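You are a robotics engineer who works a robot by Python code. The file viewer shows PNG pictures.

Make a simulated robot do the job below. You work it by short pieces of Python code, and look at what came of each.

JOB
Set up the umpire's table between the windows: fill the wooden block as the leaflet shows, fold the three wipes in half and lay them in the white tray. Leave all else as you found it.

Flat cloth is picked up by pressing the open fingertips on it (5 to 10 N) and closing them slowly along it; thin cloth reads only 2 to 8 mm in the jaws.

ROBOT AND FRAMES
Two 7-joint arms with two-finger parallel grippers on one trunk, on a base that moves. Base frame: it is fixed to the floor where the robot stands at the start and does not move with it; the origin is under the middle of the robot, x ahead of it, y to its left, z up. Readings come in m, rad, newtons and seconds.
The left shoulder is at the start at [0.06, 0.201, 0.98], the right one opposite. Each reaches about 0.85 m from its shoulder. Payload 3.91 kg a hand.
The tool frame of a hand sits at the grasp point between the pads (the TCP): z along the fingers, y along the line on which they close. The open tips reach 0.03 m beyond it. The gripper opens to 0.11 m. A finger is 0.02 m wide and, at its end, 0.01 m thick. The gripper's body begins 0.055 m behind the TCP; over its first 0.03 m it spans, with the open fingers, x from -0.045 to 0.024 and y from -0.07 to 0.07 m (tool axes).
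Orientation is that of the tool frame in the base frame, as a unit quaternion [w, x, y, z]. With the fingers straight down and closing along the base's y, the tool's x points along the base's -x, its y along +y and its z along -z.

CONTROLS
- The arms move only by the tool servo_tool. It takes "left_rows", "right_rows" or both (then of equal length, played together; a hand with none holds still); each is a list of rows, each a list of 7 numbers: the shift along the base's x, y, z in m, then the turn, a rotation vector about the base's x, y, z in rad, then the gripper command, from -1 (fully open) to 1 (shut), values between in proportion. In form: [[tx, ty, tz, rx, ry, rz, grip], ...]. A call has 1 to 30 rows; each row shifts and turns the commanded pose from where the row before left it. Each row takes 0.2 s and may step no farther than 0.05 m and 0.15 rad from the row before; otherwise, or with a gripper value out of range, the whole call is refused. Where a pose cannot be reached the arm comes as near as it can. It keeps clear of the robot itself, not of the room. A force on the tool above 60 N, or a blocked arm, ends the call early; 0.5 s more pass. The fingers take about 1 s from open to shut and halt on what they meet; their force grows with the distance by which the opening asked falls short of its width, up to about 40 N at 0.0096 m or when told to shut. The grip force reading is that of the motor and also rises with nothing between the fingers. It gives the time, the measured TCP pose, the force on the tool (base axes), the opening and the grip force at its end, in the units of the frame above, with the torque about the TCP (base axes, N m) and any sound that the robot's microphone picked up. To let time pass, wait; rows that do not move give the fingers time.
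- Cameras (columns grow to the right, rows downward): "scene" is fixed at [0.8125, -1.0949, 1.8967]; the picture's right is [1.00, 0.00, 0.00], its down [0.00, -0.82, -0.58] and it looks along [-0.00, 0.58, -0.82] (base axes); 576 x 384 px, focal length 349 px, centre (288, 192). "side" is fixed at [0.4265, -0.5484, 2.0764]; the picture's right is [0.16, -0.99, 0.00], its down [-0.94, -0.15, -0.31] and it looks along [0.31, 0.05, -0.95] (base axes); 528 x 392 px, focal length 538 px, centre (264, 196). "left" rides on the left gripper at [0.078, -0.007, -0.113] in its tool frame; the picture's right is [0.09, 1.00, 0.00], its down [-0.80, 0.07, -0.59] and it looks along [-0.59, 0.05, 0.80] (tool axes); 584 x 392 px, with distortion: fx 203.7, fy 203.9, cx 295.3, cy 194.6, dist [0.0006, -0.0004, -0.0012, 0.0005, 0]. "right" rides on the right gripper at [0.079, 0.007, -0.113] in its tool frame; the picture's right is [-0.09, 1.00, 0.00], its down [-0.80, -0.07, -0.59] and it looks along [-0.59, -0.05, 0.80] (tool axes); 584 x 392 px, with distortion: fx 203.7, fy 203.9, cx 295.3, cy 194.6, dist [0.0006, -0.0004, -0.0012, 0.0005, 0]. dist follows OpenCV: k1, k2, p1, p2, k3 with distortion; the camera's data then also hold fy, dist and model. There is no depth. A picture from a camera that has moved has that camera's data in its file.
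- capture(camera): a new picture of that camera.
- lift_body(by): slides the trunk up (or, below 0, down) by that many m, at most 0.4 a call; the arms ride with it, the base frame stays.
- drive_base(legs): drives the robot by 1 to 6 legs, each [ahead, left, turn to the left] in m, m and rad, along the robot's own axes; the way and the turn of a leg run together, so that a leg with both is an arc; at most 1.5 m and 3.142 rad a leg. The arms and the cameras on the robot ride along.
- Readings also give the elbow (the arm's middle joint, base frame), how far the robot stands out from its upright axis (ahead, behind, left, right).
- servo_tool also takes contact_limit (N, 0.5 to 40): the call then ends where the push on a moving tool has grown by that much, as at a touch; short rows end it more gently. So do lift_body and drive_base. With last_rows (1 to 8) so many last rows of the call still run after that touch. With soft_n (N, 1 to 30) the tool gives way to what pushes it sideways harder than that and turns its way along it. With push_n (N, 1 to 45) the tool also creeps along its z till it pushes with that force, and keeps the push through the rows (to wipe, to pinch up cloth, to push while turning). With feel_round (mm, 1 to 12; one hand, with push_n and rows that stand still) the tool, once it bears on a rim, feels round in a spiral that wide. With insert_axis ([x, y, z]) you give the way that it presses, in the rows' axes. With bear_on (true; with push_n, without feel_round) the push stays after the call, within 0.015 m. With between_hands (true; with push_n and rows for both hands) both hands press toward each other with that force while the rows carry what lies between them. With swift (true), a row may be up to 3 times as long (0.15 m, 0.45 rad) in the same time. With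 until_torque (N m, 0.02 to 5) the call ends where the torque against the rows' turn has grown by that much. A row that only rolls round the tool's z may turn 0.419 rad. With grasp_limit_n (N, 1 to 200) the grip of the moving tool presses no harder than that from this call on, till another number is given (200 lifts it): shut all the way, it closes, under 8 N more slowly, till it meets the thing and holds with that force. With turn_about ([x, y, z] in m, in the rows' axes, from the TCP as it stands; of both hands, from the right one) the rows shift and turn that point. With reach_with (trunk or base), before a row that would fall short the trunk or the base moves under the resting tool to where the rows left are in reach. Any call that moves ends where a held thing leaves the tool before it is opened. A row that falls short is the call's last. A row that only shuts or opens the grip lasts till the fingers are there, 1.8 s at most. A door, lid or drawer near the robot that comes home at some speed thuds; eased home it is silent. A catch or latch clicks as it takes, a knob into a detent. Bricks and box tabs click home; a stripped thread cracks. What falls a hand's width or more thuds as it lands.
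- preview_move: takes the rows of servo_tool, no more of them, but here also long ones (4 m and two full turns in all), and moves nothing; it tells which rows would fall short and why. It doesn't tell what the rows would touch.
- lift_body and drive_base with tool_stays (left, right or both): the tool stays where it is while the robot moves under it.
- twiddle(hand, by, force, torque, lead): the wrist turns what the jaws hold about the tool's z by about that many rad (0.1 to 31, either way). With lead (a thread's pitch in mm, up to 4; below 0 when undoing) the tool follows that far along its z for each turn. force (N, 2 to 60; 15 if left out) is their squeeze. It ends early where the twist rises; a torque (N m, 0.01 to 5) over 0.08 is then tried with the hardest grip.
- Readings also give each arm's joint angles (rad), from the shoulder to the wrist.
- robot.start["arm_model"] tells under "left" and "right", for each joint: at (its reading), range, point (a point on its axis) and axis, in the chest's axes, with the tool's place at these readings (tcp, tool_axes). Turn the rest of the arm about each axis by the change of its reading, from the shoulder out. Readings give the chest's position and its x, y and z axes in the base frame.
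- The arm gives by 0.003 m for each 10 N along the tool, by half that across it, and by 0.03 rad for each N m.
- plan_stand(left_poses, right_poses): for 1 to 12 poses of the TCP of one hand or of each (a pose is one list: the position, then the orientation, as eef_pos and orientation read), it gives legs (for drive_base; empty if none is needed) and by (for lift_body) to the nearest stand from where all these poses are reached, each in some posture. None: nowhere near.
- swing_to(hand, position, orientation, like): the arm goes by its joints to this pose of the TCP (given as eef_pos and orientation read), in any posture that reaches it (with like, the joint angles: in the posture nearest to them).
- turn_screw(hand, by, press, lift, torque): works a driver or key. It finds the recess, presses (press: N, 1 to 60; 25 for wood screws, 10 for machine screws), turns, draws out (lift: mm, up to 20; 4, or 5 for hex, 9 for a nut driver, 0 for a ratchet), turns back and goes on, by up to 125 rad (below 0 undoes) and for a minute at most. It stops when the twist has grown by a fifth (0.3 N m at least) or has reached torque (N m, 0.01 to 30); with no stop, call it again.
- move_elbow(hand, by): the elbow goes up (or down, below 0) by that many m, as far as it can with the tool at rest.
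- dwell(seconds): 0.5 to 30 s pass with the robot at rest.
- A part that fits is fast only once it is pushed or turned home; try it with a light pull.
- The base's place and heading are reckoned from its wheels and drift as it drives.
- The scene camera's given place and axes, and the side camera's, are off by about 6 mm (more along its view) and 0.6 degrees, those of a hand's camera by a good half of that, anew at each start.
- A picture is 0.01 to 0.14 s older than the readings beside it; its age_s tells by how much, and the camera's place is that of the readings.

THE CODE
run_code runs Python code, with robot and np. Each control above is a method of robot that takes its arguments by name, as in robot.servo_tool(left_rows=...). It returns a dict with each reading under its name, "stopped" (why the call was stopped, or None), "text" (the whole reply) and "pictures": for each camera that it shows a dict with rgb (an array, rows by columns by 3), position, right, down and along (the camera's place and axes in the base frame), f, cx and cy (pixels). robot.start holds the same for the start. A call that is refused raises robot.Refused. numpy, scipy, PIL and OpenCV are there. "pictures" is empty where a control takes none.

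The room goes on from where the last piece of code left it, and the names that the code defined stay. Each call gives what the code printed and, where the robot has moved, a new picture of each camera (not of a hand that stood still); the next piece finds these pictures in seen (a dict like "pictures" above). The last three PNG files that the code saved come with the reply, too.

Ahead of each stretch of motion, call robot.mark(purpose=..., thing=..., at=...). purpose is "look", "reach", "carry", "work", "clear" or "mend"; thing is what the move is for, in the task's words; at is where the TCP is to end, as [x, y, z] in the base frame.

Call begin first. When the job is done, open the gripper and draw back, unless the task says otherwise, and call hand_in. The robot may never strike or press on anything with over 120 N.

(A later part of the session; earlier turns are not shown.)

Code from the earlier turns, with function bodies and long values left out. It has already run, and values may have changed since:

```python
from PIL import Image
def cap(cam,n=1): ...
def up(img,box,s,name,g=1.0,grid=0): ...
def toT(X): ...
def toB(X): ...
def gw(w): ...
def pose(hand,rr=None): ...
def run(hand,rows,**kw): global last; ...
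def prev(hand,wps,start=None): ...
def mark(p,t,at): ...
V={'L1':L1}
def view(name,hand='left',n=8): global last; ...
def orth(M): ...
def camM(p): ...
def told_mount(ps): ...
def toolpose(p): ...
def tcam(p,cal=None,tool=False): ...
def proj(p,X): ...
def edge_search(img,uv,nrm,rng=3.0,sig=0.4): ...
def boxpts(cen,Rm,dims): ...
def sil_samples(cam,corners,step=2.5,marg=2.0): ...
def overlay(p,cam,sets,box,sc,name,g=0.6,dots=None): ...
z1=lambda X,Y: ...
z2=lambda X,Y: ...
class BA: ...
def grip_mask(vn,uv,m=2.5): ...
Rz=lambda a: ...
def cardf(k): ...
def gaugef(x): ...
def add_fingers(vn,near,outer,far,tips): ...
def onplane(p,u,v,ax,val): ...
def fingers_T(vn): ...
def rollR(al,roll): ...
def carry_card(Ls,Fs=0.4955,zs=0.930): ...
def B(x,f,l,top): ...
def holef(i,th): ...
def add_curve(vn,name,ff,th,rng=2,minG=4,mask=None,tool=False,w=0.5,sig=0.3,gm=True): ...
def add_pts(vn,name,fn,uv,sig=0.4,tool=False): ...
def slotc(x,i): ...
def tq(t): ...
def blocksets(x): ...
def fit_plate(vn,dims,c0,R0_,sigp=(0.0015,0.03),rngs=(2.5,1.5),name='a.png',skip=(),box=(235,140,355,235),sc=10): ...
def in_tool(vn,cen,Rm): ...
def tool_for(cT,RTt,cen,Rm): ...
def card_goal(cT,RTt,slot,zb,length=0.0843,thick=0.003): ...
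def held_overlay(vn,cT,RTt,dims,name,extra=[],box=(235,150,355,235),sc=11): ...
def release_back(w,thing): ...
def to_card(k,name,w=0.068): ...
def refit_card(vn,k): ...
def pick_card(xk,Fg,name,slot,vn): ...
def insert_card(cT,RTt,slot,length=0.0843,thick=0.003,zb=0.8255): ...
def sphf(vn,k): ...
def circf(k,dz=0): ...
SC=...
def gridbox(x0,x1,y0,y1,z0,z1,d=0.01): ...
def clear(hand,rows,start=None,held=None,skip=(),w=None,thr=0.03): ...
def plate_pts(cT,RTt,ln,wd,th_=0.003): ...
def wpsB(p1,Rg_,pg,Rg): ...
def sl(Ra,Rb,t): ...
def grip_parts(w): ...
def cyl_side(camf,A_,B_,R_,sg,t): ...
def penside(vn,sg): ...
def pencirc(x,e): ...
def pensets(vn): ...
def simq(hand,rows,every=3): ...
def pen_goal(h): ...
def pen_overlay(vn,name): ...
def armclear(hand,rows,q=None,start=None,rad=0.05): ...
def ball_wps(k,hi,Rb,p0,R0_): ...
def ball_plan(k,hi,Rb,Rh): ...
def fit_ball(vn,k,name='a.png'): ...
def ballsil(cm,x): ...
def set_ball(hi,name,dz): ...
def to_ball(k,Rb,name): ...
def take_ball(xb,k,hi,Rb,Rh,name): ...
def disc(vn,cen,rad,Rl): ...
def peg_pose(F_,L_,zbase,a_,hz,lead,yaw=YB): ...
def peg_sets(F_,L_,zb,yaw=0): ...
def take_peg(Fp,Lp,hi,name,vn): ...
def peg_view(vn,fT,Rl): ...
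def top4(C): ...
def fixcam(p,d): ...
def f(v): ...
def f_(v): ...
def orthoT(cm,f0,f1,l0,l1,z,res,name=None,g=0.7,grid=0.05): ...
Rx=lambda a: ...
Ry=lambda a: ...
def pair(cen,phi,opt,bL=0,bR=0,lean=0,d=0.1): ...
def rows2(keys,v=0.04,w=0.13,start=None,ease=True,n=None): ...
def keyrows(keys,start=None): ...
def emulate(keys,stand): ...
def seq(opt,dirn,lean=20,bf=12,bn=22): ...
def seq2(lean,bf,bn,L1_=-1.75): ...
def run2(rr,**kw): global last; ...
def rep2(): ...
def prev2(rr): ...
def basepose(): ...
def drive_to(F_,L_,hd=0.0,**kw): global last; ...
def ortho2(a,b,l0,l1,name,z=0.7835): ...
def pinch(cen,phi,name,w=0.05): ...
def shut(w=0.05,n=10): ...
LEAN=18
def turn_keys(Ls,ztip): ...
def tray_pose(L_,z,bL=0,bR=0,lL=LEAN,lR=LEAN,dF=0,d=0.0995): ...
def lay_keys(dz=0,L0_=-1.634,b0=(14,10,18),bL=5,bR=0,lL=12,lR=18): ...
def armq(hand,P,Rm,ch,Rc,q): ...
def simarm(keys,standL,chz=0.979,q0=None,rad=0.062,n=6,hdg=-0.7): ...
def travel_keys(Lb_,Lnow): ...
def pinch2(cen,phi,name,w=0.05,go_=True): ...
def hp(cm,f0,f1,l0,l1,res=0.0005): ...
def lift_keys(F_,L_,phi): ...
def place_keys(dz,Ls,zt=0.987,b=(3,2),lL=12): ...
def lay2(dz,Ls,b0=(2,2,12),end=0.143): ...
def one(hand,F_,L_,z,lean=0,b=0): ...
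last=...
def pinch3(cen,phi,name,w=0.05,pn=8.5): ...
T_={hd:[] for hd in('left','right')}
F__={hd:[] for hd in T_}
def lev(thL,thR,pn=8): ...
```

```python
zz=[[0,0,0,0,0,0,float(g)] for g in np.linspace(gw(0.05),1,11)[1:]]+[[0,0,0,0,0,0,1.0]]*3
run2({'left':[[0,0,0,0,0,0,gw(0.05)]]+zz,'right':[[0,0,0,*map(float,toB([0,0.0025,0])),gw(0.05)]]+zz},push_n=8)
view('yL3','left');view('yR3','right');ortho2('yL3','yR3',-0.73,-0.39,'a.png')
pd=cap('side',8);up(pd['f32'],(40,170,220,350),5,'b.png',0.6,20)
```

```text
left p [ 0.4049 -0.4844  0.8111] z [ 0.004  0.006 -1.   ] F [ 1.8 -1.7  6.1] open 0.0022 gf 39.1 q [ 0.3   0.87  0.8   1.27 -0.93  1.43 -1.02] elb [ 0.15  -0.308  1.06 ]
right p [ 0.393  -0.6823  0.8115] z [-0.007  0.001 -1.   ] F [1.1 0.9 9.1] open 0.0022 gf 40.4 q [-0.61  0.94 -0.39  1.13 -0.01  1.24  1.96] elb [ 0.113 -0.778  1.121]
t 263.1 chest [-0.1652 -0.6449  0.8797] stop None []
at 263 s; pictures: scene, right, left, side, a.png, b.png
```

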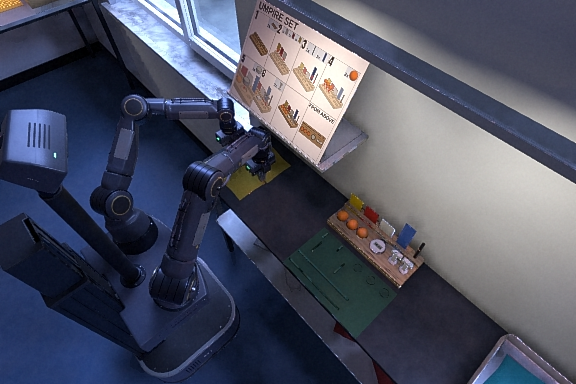

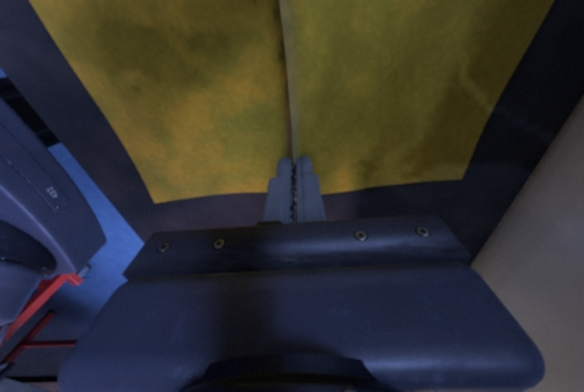

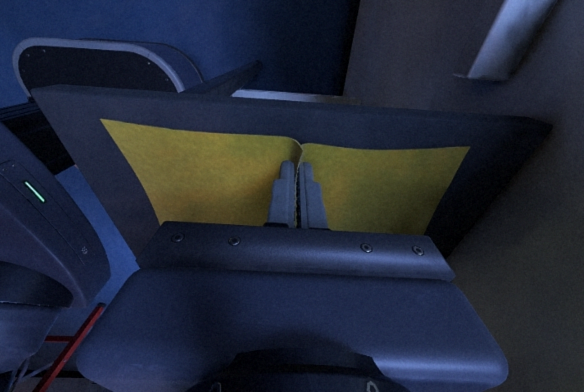

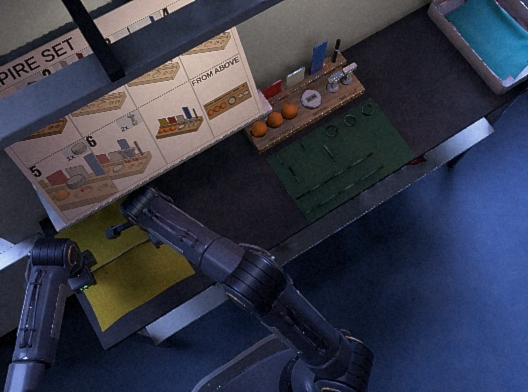

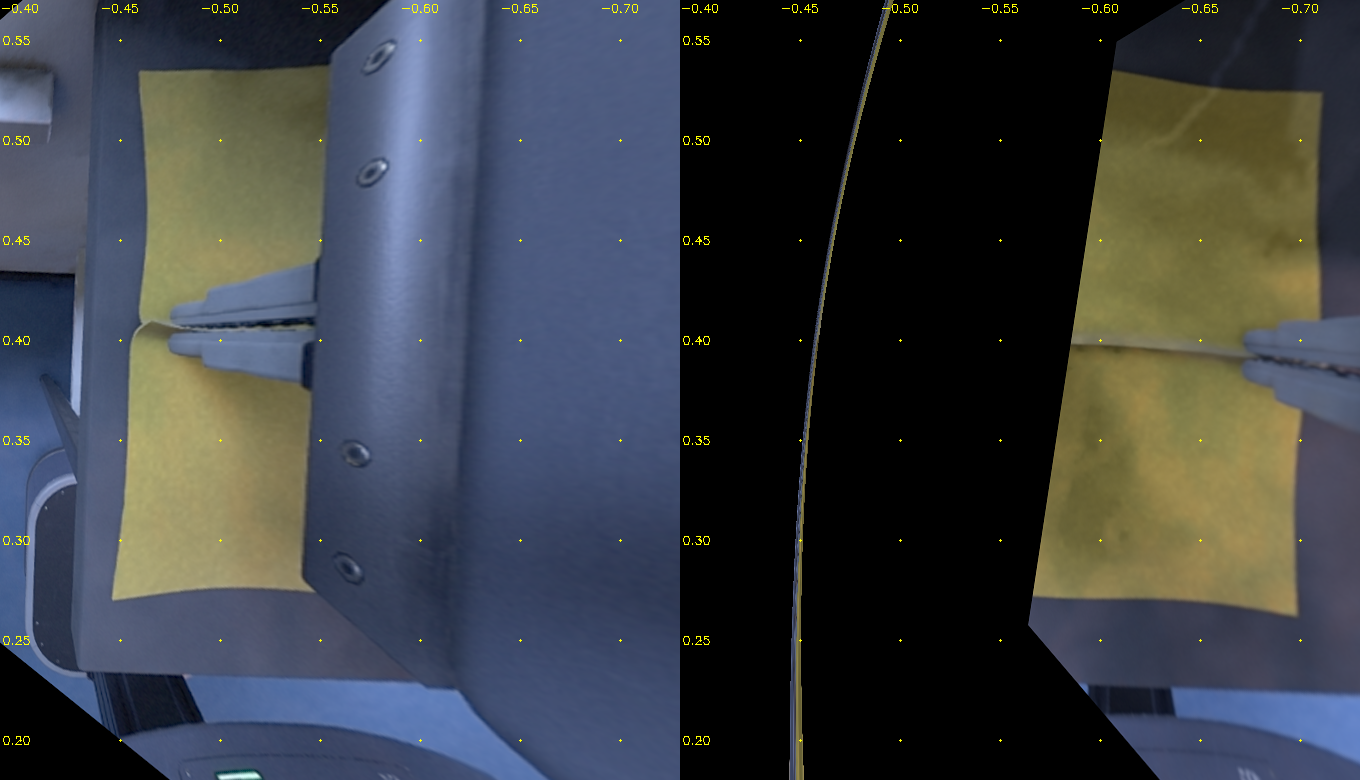

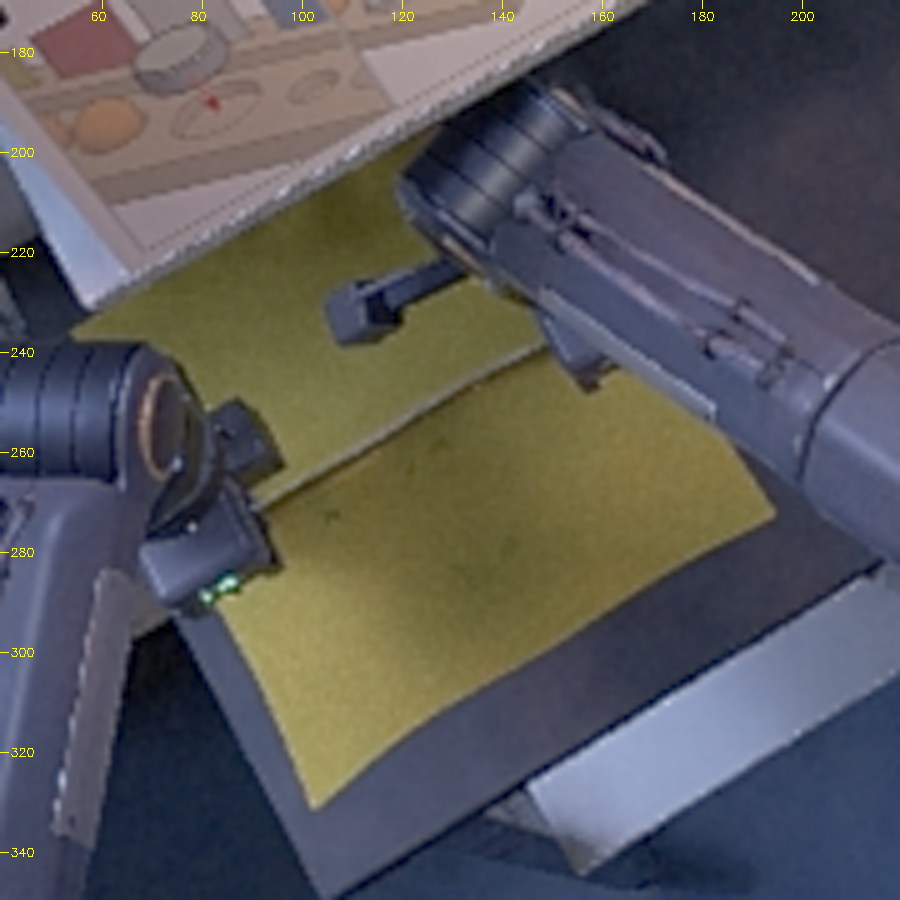

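```python
def lift_keys(F_,L_,phi,d=0.0988):
    return [(pair([F_-0.002,L_,0.796],phi,2,0,0,4,d),1,1,0.012),(pair([F_-0.010,L_,0.817],phi,2,0,0,12,d),1,1,0.018),(pair([F_-0.026,L_,0.852],phi,2,0,0,18,d),1,1,0.022),(pair([F_-0.054,L_,0.893],phi,2,0,0,18,d),1,1,0.022)]
rr=rows2(lift_keys(0.399,-0.5833,-3.5),w=0.08);t_=prev2(rr);print(t_)
for hd in rr: clear(hd,rr[hd],skip=('table',),thr=0.05);armclear(hd,rr[hd])
if 'every row' in t_:
    mark('work','yellow wipe',pair([0.345,-0.5833,0.993],-3.5,2,0,0,18,0.099)['left'][0])
    run2(rr)
    if not last['stopped'] and min(last['left_opening'],last['right_opening'])>0.0012:
        last=robot.lift_body(by=0.10);rep2()
view('yL4','left',8);up(V['yL4']['f32'],(235,70,345,230),5,'a.png',0.6,10)
```

```text
every row is in reach
9 rows; wrist-shelf 31mm@4
forearm-shelf (np.float64(0.042468869581194446), 4) ik err 0.0 q end [ 0.45  0.45  0.97  1.62 -0.87  1.23 -0.91]
9 rows; wrist-shelf 22mm@2
forearm-shelf (np.float64(0.03414521679940992), 2) ik err 0.0 q end [-0.95  0.57 -0.53  1.49 -0.21  1.04  2.15]
left p [ 0.3413 -0.4841  0.9183] z [ 0.301 -0.025 -0.953] F [ 0.5 -0.8  0.1] open 0.0022 gf 40.1 q [ 0.46  0.45  0.98  1.63 -0.86  1.23 -0.92] elb [ 0.035 -0.285  1.143]
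right p [ 0.3294 -0.6817  0.9187] z [ 0.306 -0.02  -0.952] F [0.8 0.4 0.7] open 0.0022 gf 40.3 q [-0.96  0.57 -0.54  1.49 -0.21  1.04  2.15] elb [-0.007 -0.809  1.197]
t 265.3 chest [-0.1653 -0.6449  0.8788] stop None []
left p [ 0.3415 -0.4837  1.0175] z [ 0.302 -0.026 -0.953] F [ 0.4 -0.9  0.2] open 0.0022 gf 39.8 q [ 0.46  0.45  0.98  1.63 -0.86  1.23 -0.92] elb [ 0.035 -0.285  1.243]
right p [ 0.3302 -0.6819  1.0171] z [ 0.303 -0.019 -0.953] F [0.7 0.8 0.7] open 0.0022 gf 39.6 q [-0.96  0.57 -0.54  1.5  -0.2   1.03  2.15] elb [-0.006 -0.808  1.297]
t 267.3 chest [-0.165  -0.6448  0.9786] stop None []
at 268 s; pictures: scene, right, left, side, a.png
```

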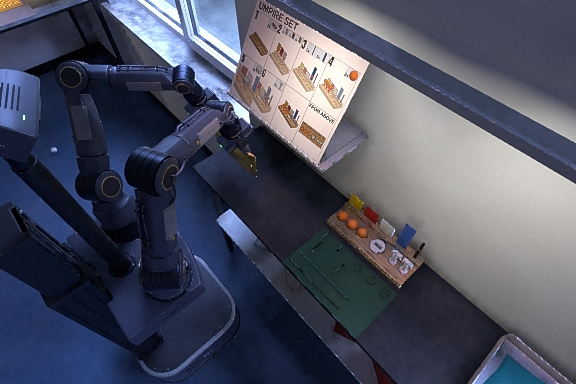

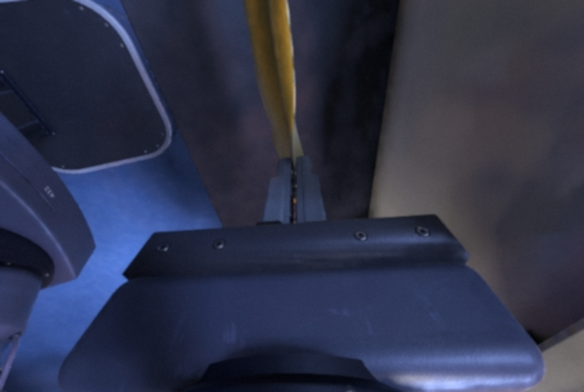

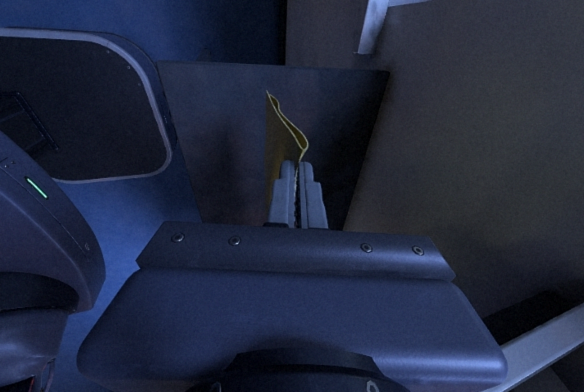

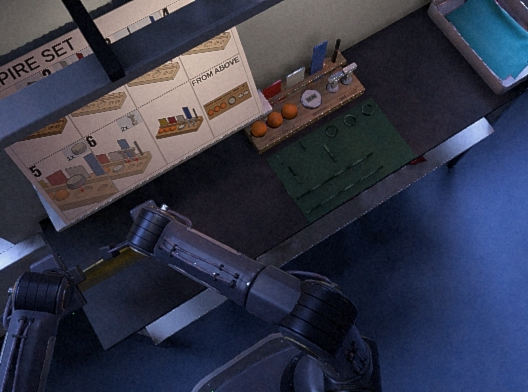

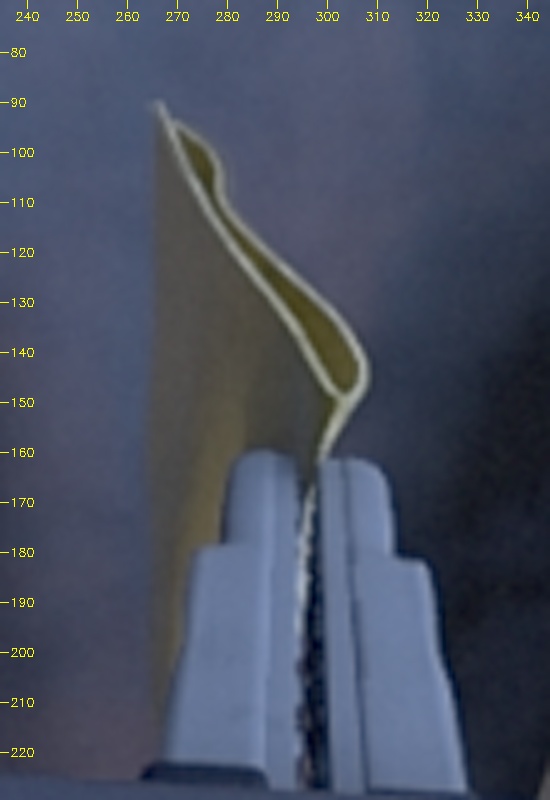

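```python
mark('carry','yellow wipe',[0.262,-1.80,0.836])
drive_to(-0.185,-1.712,-1.8)
view('yL5','left');view('yR5','right')
Image.fromarray(np.hstack([orthoT(tcam(V['yL5']),0.16,0.56,-1.89,-1.57,0.828,0.0005,g=0.6),orthoT(tcam(V['yR5']),0.16,0.56,-1.89,-1.57,0.828,0.0005,g=0.8)])).save('a.png')
orthoT(tcam(V['yR5']),0.16,0.56,-1.89,-1.57,0.791,0.0005,'b.png',g=0.8);
```

```text
leg [0.016761900262079618, -1.0639717045870127, 0.0004050545377601855]
left p [ 0.3239 -1.5544  1.0177] z [ 0.301 -0.032 -0.953] F [ 0.2 -1.   0.2] open 0.0022 gf 39.9 q [ 0.46  0.45  0.98  1.63 -0.86  1.23 -0.92] elb [ 0.021 -1.351  1.243]
right p [ 0.3083 -1.7522  1.0181] z [ 0.305 -0.026 -0.952] F [0.8 0.5 0.7] open 0.0022 gf 40.5 q [-0.96  0.57 -0.54  1.49 -0.21  1.04  2.15] elb [-0.03  -1.873  1.297]
t 273.6 chest [-0.1858 -1.7063  0.9786] stop None []
base [-0.1907 -1.7083  0.    ] -2.7972361672086774
at 274 s; pictures: scene, right, left, side, a.png, b.png
```

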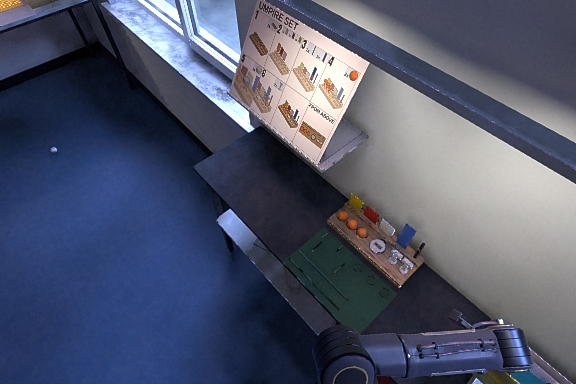

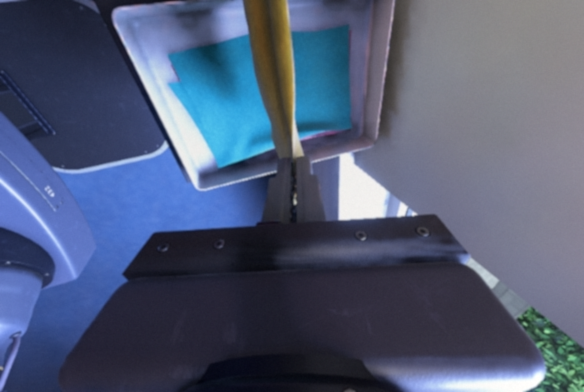

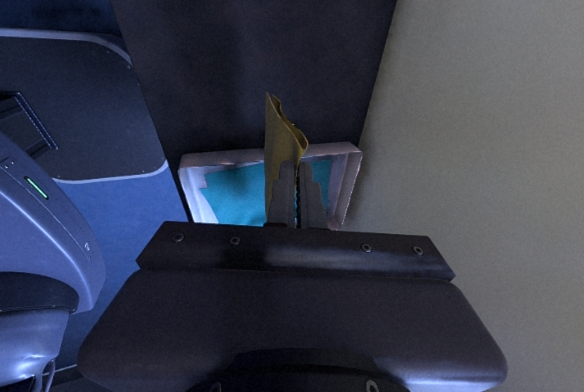

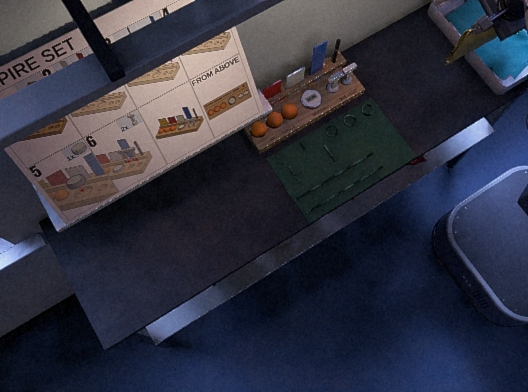

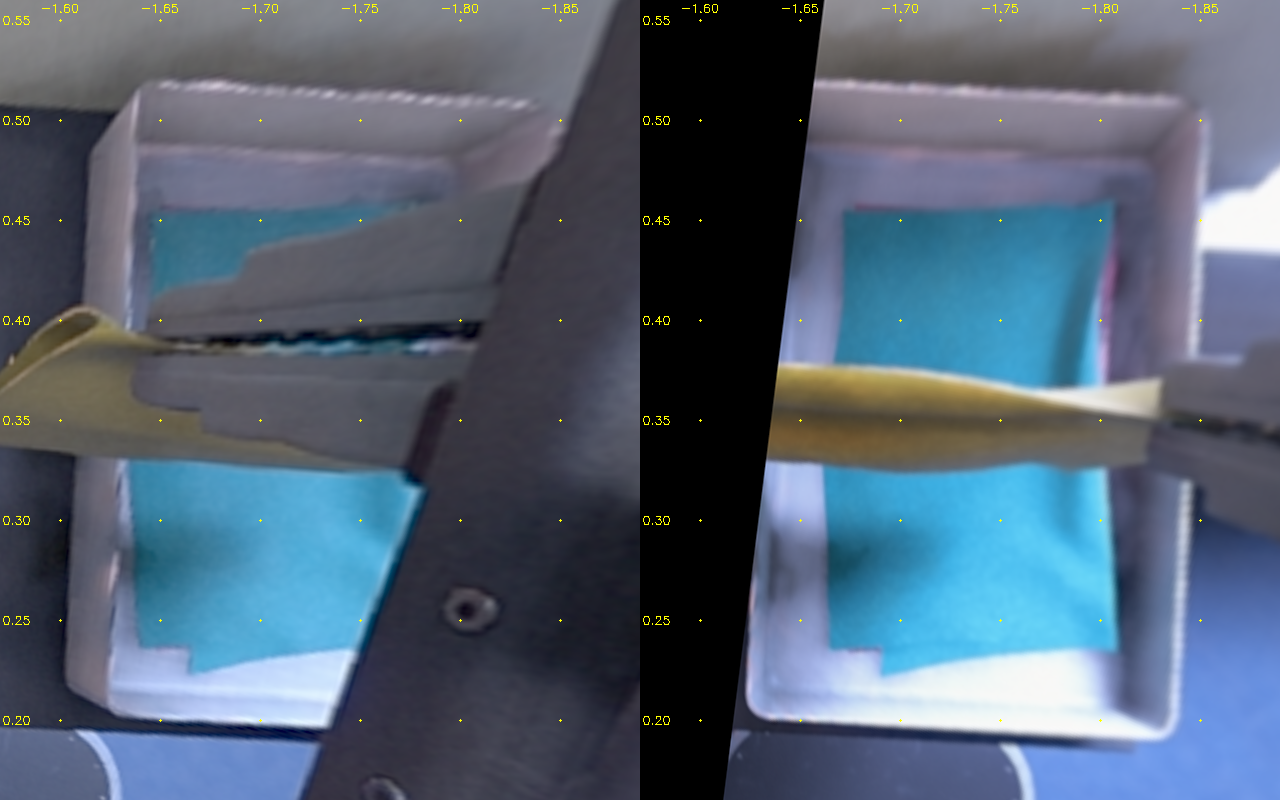

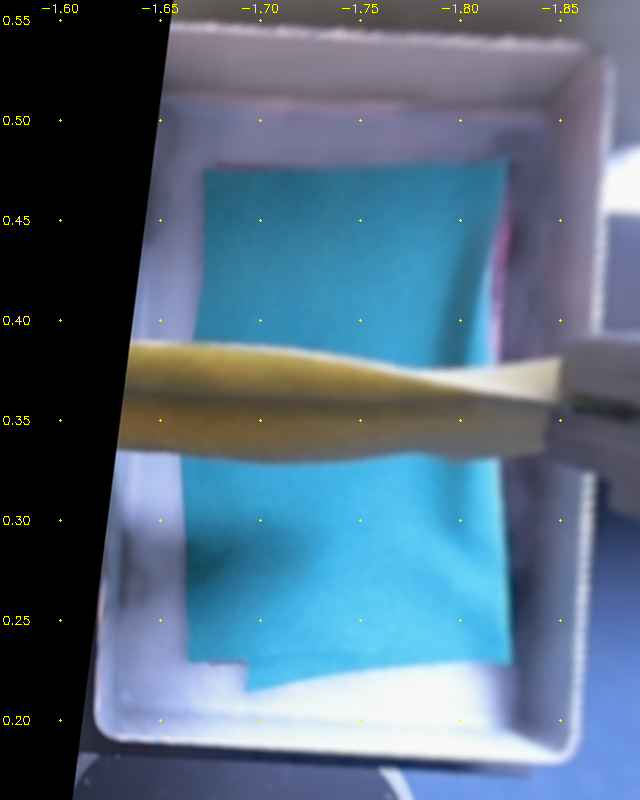

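```python
TC=[0.3555,-1.739];PHI=87.3
def tray_pose(L_,z,bL=0,bR=0,lL=LEAN,lR=LEAN,dF=0,d=0.0992):
    F_=TC[0]+dF+(L_-TC[1])*np.tan(np.radians(90-PHI))
    return {'left':pair([F_,L_,z],PHI,2,bL,bR,lL,d)['left'],'right':pair([F_,L_,z],PHI,2,bL,bR,lR,d)['right']}
SC['trayL']=(0.20,0.52,-1.642,-1.624,0.78,0.829);SC['trayR']=(0.19,0.51,-1.854,-1.834,0.78,0.829);SC['trayF']=(0.19,0.204,-1.84,-1.624,0.78,0.829);SC['trayB']=(0.507,0.52,-1.854,-1.64,0.78,0.829)
SC['wall']=(0.54,0.7,-2.5,-0.3,0,2)
def place_keys(dz,Ls,zt=0.989,b=(3,2),lL=12,d=0.099):
    return [(pair([0.335,Ls+0.002,zt],27,2,b[0]/3,b[1]/3,18,d),),(pair([0.349,Ls,zt-0.003],58,2,b[0]*2/3,b[1]*2/3,16,d),),(tray_pose(Ls,zt-0.009,b[0],b[1],lL+1,18,d=d),),(tray_pose(Ls,0.932+dz,b[0],b[1],lL,18,d=d),None,None,0.015)]
Ls=-1.660
for b in[(0,0),(2,2),(4,4)]:
    rr=rows2(place_keys(0.006,Ls,b=b),v=0.03,w=0.10);print(b,len(rr['left']),prev2(rr))
    r2=rows2(place_keys(0.006,Ls,b=b)+lay2(0.008,Ls,b0=(*b,12),end=0.138),v=0.03,w=0.13);print(len(r2['left']),prev2(r2))
for hd in r2: clear(hd,r2[hd],skip=('table',),thr=0.04)
```

```text
(0, 0) 20 right hand would fall short: row 17 (row 17: joint 4 at its end (1 is at the shoulder); short by 0.004 m and 0.035 rad; another posture of the arm reaches the last pose; with reach_with the robot looks for a place from which the rows are in reach)
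24 every row is in reach
(2, 2) 20 every row is in reach
23 every row is in reach
(4, 4) 20 every row is in reach
23 every row is in reach
23 rows; fing-trayR 22mm@22, fing-trayF 38mm@22
23 rows; fing-trayR 9mm@22, wrist-wall 27mm@18, body-wall 38mm@17
at 274 s; pictures: scene, side
```

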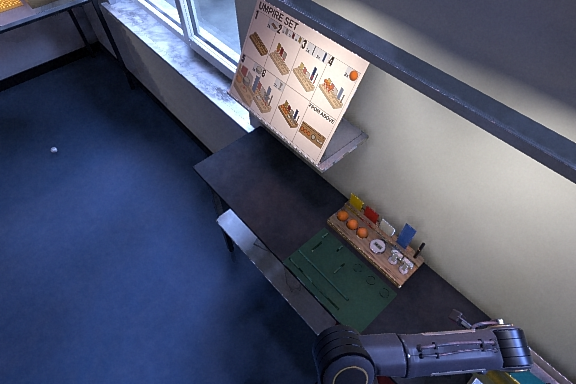

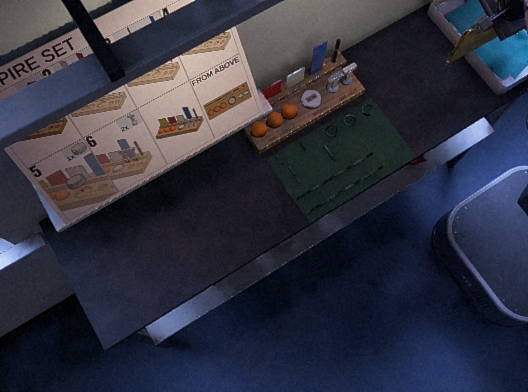

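```python
rr=rows2(place_keys(0.006,Ls,b=(3,3)),v=0.03,w=0.10);t_=prev2(rr);print(t_)
if 'every row' in t_:
    mark('carry','yellow wipe',tray_pose(Ls-0.138,0.807,2,0,8,15)['left'][0])
    run2(rr)
    view('yL6','left');view('yR6','right')
    Image.fromarray(np.hstack([orthoT(tcam(V['yL6']),0.16,0.56,-1.89,-1.57,0.80,0.0005,g=0.6),orthoT(tcam(V['yR6']),0.16,0.56,-1.89,-1.57,0.80,0.0005,g=0.8)])).save('a.png')
    pd=cap('side',8);up(pd['f32'],(410,0,528,120),8,'b.png',0.55,20)
```

```text
every row is in reach
left p [ 0.258  -1.6615  0.9674] z [ 0.061  0.207 -0.976] F [ 0.8 -0.6  0. ] open 0.0022 gf 39.8 q [-0.12  0.62  0.63  1.61 -0.8   1.47  0.98] elb [ 0.082 -1.448  1.245]
right p [ 0.4561 -1.6751  0.9665] z [ 0.066  0.308 -0.949] F [-0.2  0.1  0.4] open 0.0022 gf 40.0 q [-0.42  1.17  0.    0.49 -0.06  1.44  0.42] elb [ 0.15  -1.852  1.146]
t 278.4 chest [-0.1851 -1.7069  0.9787] stop None []
at 279 s; pictures: scene, right, left, side, a.png, b.png
```

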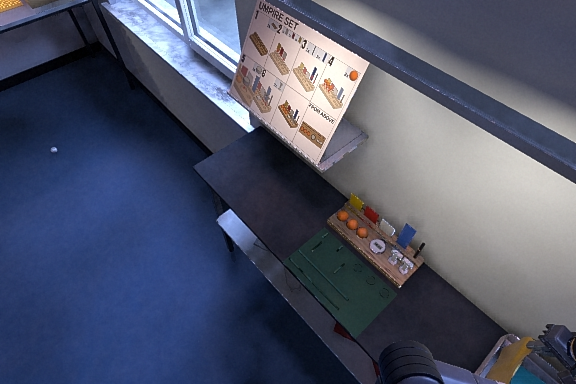

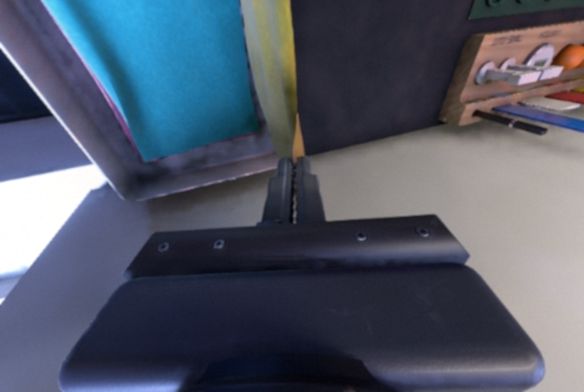

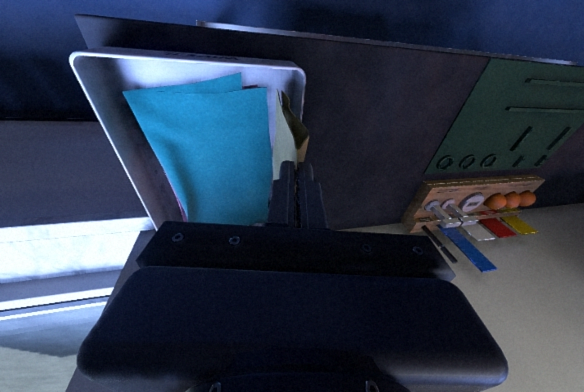

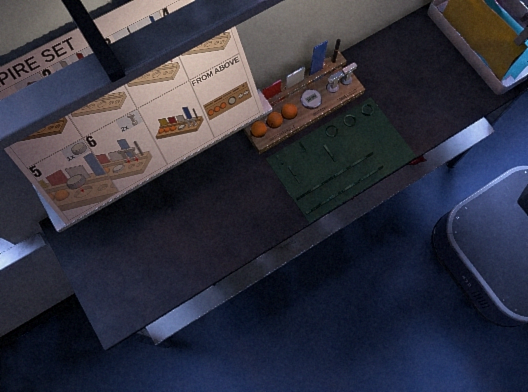

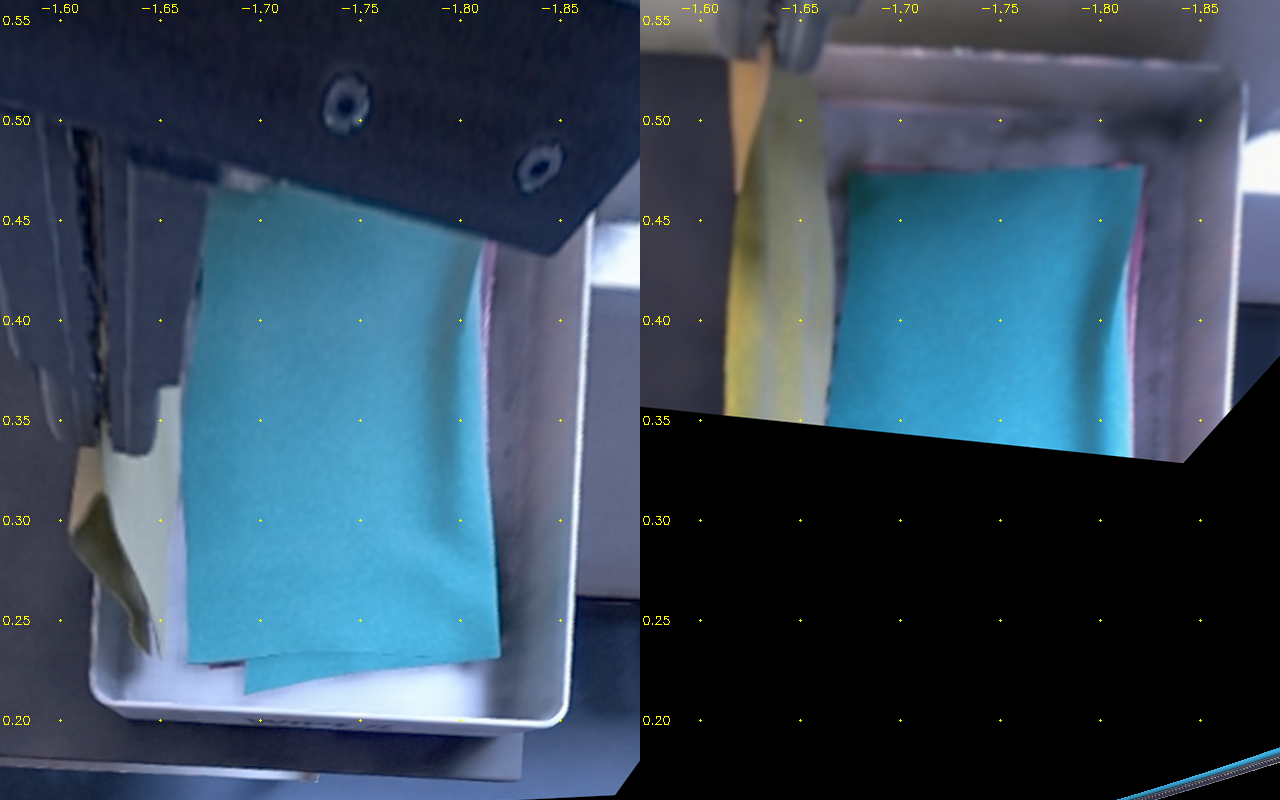

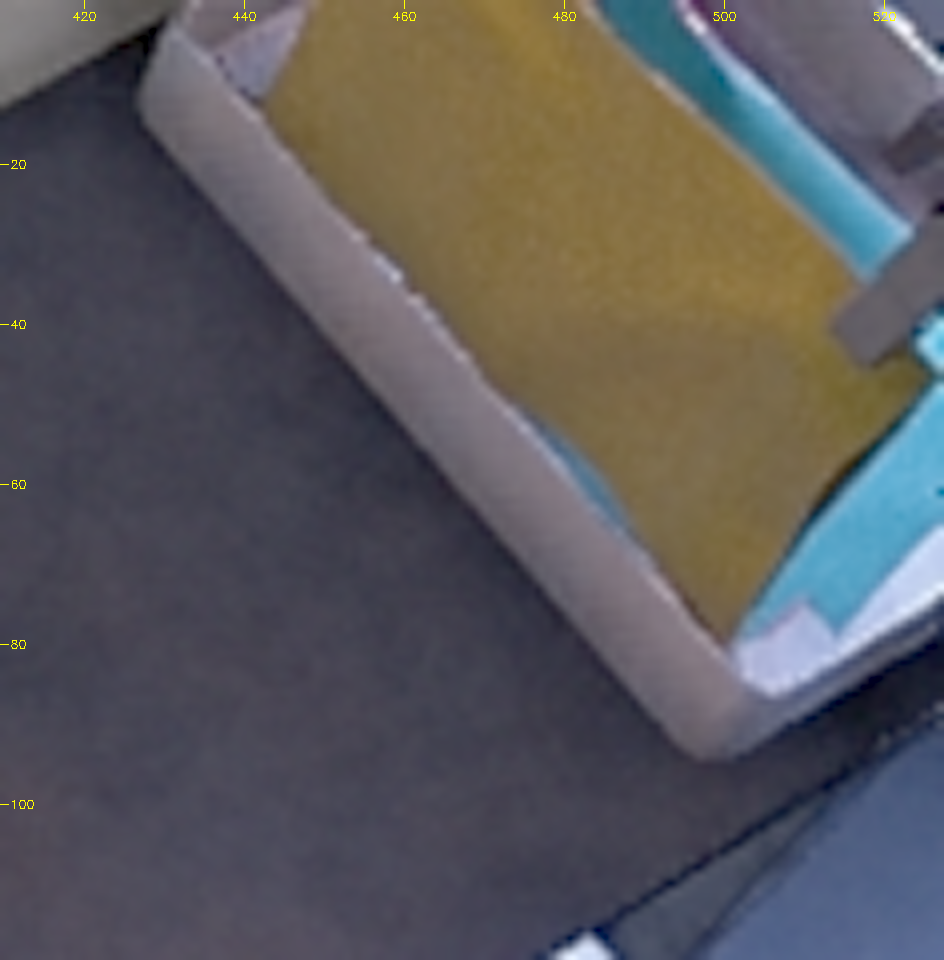

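```python
ks=lay2(0.006,Ls,b0=(3,3,12),end=0.140)
ks[-2]=(tray_pose(Ls-0.130,0.814,2,0,8,16),);ks[-1]=(tray_pose(Ls-0.140,0.808,2,0,8,15),None,None,0.01)
rr=rows2(ks,v=0.015,w=0.07);t_=prev2(rr);print(len(rr['left']),t_)
if 'every row' in t_:
    mark('carry','yellow wipe',ks[-1][0]['left'][0]);run2(rr)
    view('yL7','left');view('yR7','right')
    Image.fromarray(np.hstack([orthoT(tcam(V['yL7']),0.16,0.56,-1.89,-1.57,0.794,0.0005,g=0.6),orthoT(tcam(V['yR7']),0.16,0.56,-1.89,-1.57,0.794,0.0005,g=0.8)])).save('a.png')
    pd=cap('side',8);up(pd['f32'],(410,0,528,120),8,'b.png',0.55,20)
```

```text
15 every row is in reach
left p [ 0.2527 -1.7998  0.8381] z [ 0.042  0.136 -0.99 ] F [ 0.2 -0.3  0.4] open 0.0022 gf 39.5 q [-0.34  1.05  0.55  1.46 -0.92  1.27  1.25] elb [ 0.157 -1.555  1.17 ]
right p [ 0.4508 -1.8122  0.8365] z [ 0.013  0.258 -0.966] F [0.4 0.2 0.2] open 0.0022 gf 39.6 q [-0.16  1.1  -0.02  0.88 -0.08  1.17  0.19] elb [ 0.159 -1.933  1.139]
t 282.6 chest [-0.185  -1.7075  0.9783] stop None []
at 283 s; pictures: scene, right, left, side, a.png, b.png
```

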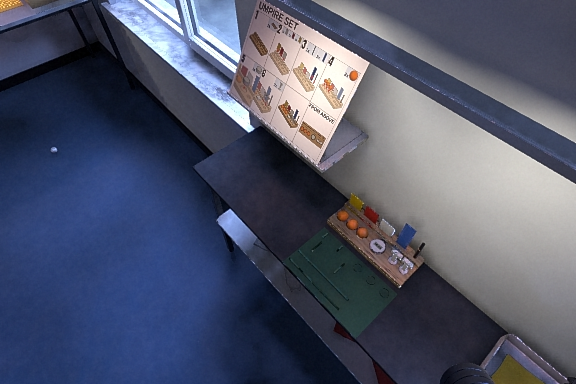

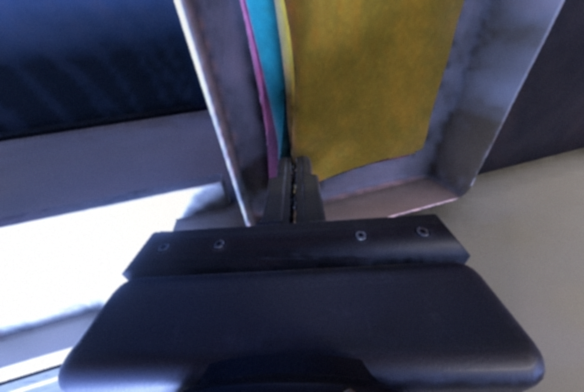

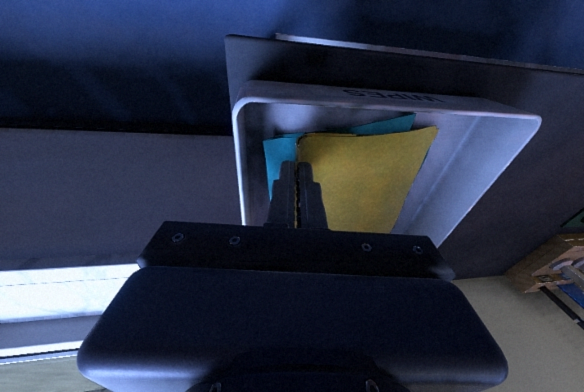

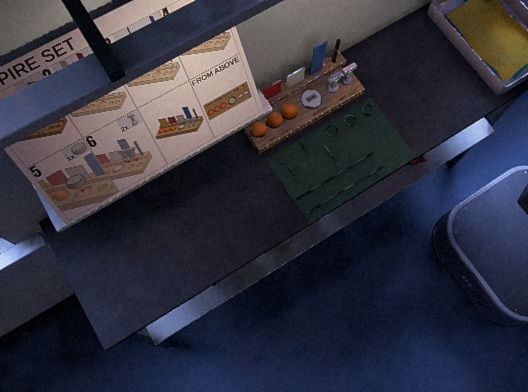

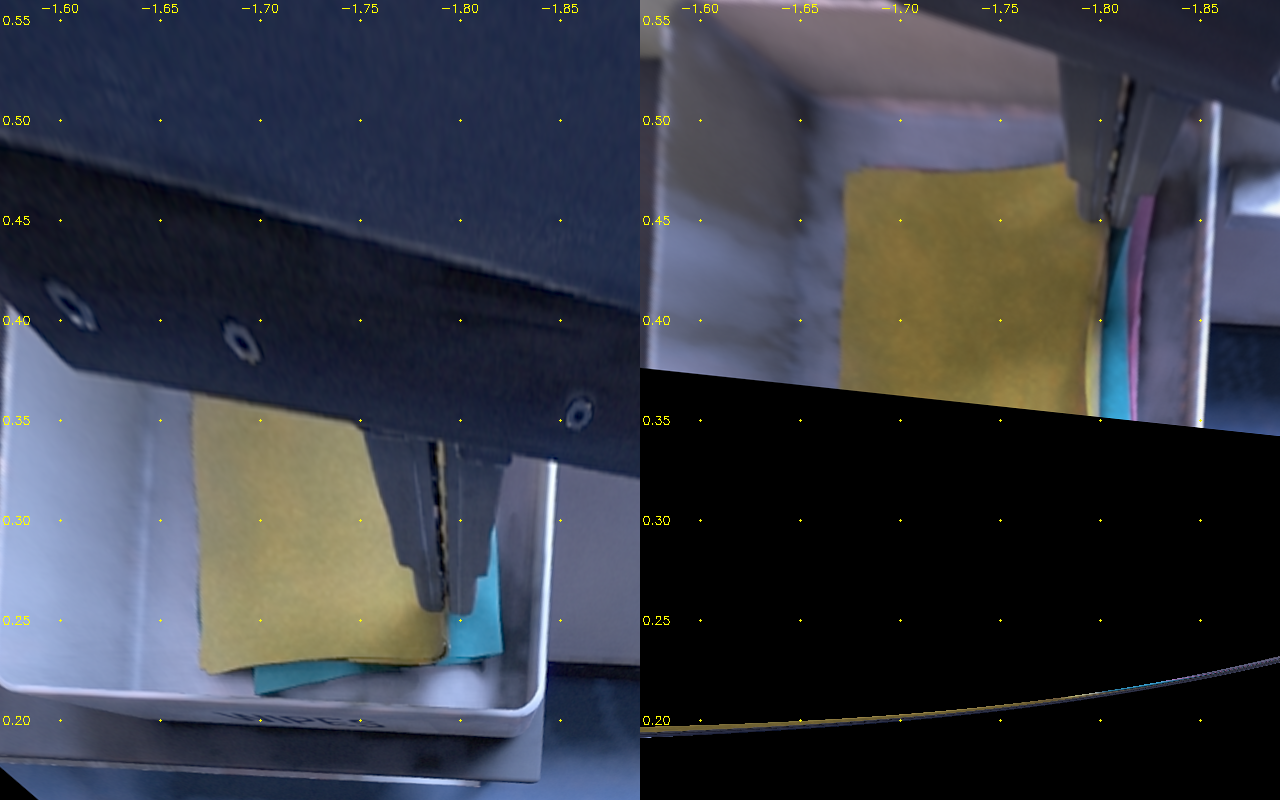

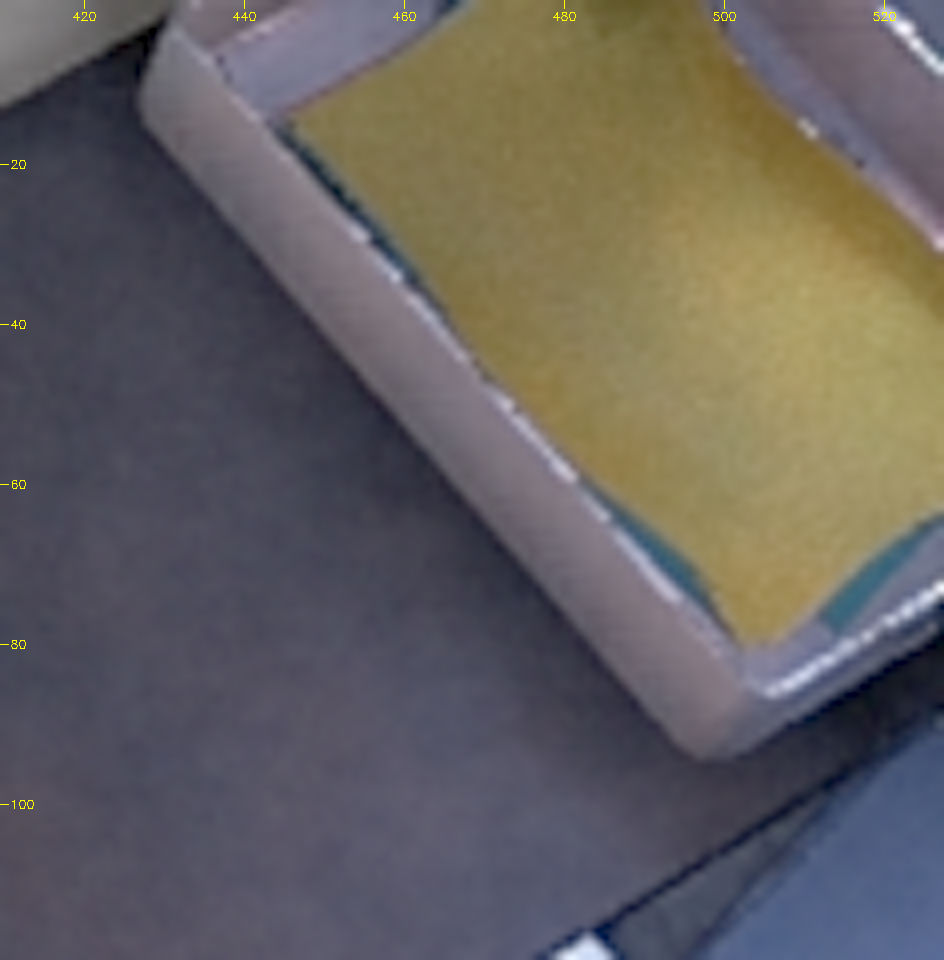

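```python
k1=tray_pose(Ls-0.138,0.838,2,0,8,15);k2=tray_pose(-1.775,0.895,2,2,8,15)
mark('clear','yellow wipe',k2['left'][0])
z=[[0,0,0,0,0,0,gw(0.014)]]*2
rr=rows2([(k1,gw(0.014),gw(0.014),0.015),(k2,gw(0.03),gw(0.03),0.025)])
for hd in rr:
    for r_ in rr[hd]: r_[6]=min(r_[6],gw(0.014))
    rr[hd]=z+rr[hd]
t_=prev2(rr);print(t_)
if 'every row' in t_:
    run2(rr)
    view('yL8','left');view('yR8','right')
    Image.fromarray(np.hstack([orthoT(tcam(V['yL8']),0.16,0.56,-1.89,-1.57,0.794,0.0005,g=0.6),orthoT(tcam(V['yR8']),0.16,0.56,-1.89,-1.57,0.794,0.0005,g=0.8)])).save('a.png')
    pd=cap('side',8);up(pd['f32'],(410,0,528,120),8,'b.png',0.55,20)
```

```text
every row is in reach
left p [ 0.2531 -1.7742  0.9249] z [ 0.039  0.135 -0.99 ] F [ 0.3 -0.6  0.2] open 0.0304 gf 0.1 q [-0.31  0.88  0.62  1.45 -0.82  1.42  1.16] elb [ 0.129 -1.521  1.209]
right p [ 0.4521 -1.7874  0.9246] z [ 0.047  0.257 -0.965] F [0.2 0.2 0.1] open 0.0304 gf 0.0 q [-0.25  1.02 -0.02  0.79 -0.08  1.32  0.26] elb [ 0.141 -1.918  1.169]
t 285.1 chest [-0.1851 -1.7075  0.9781] stop None []
at 285 s; pictures: scene, right, left, side, a.png, b.png
```

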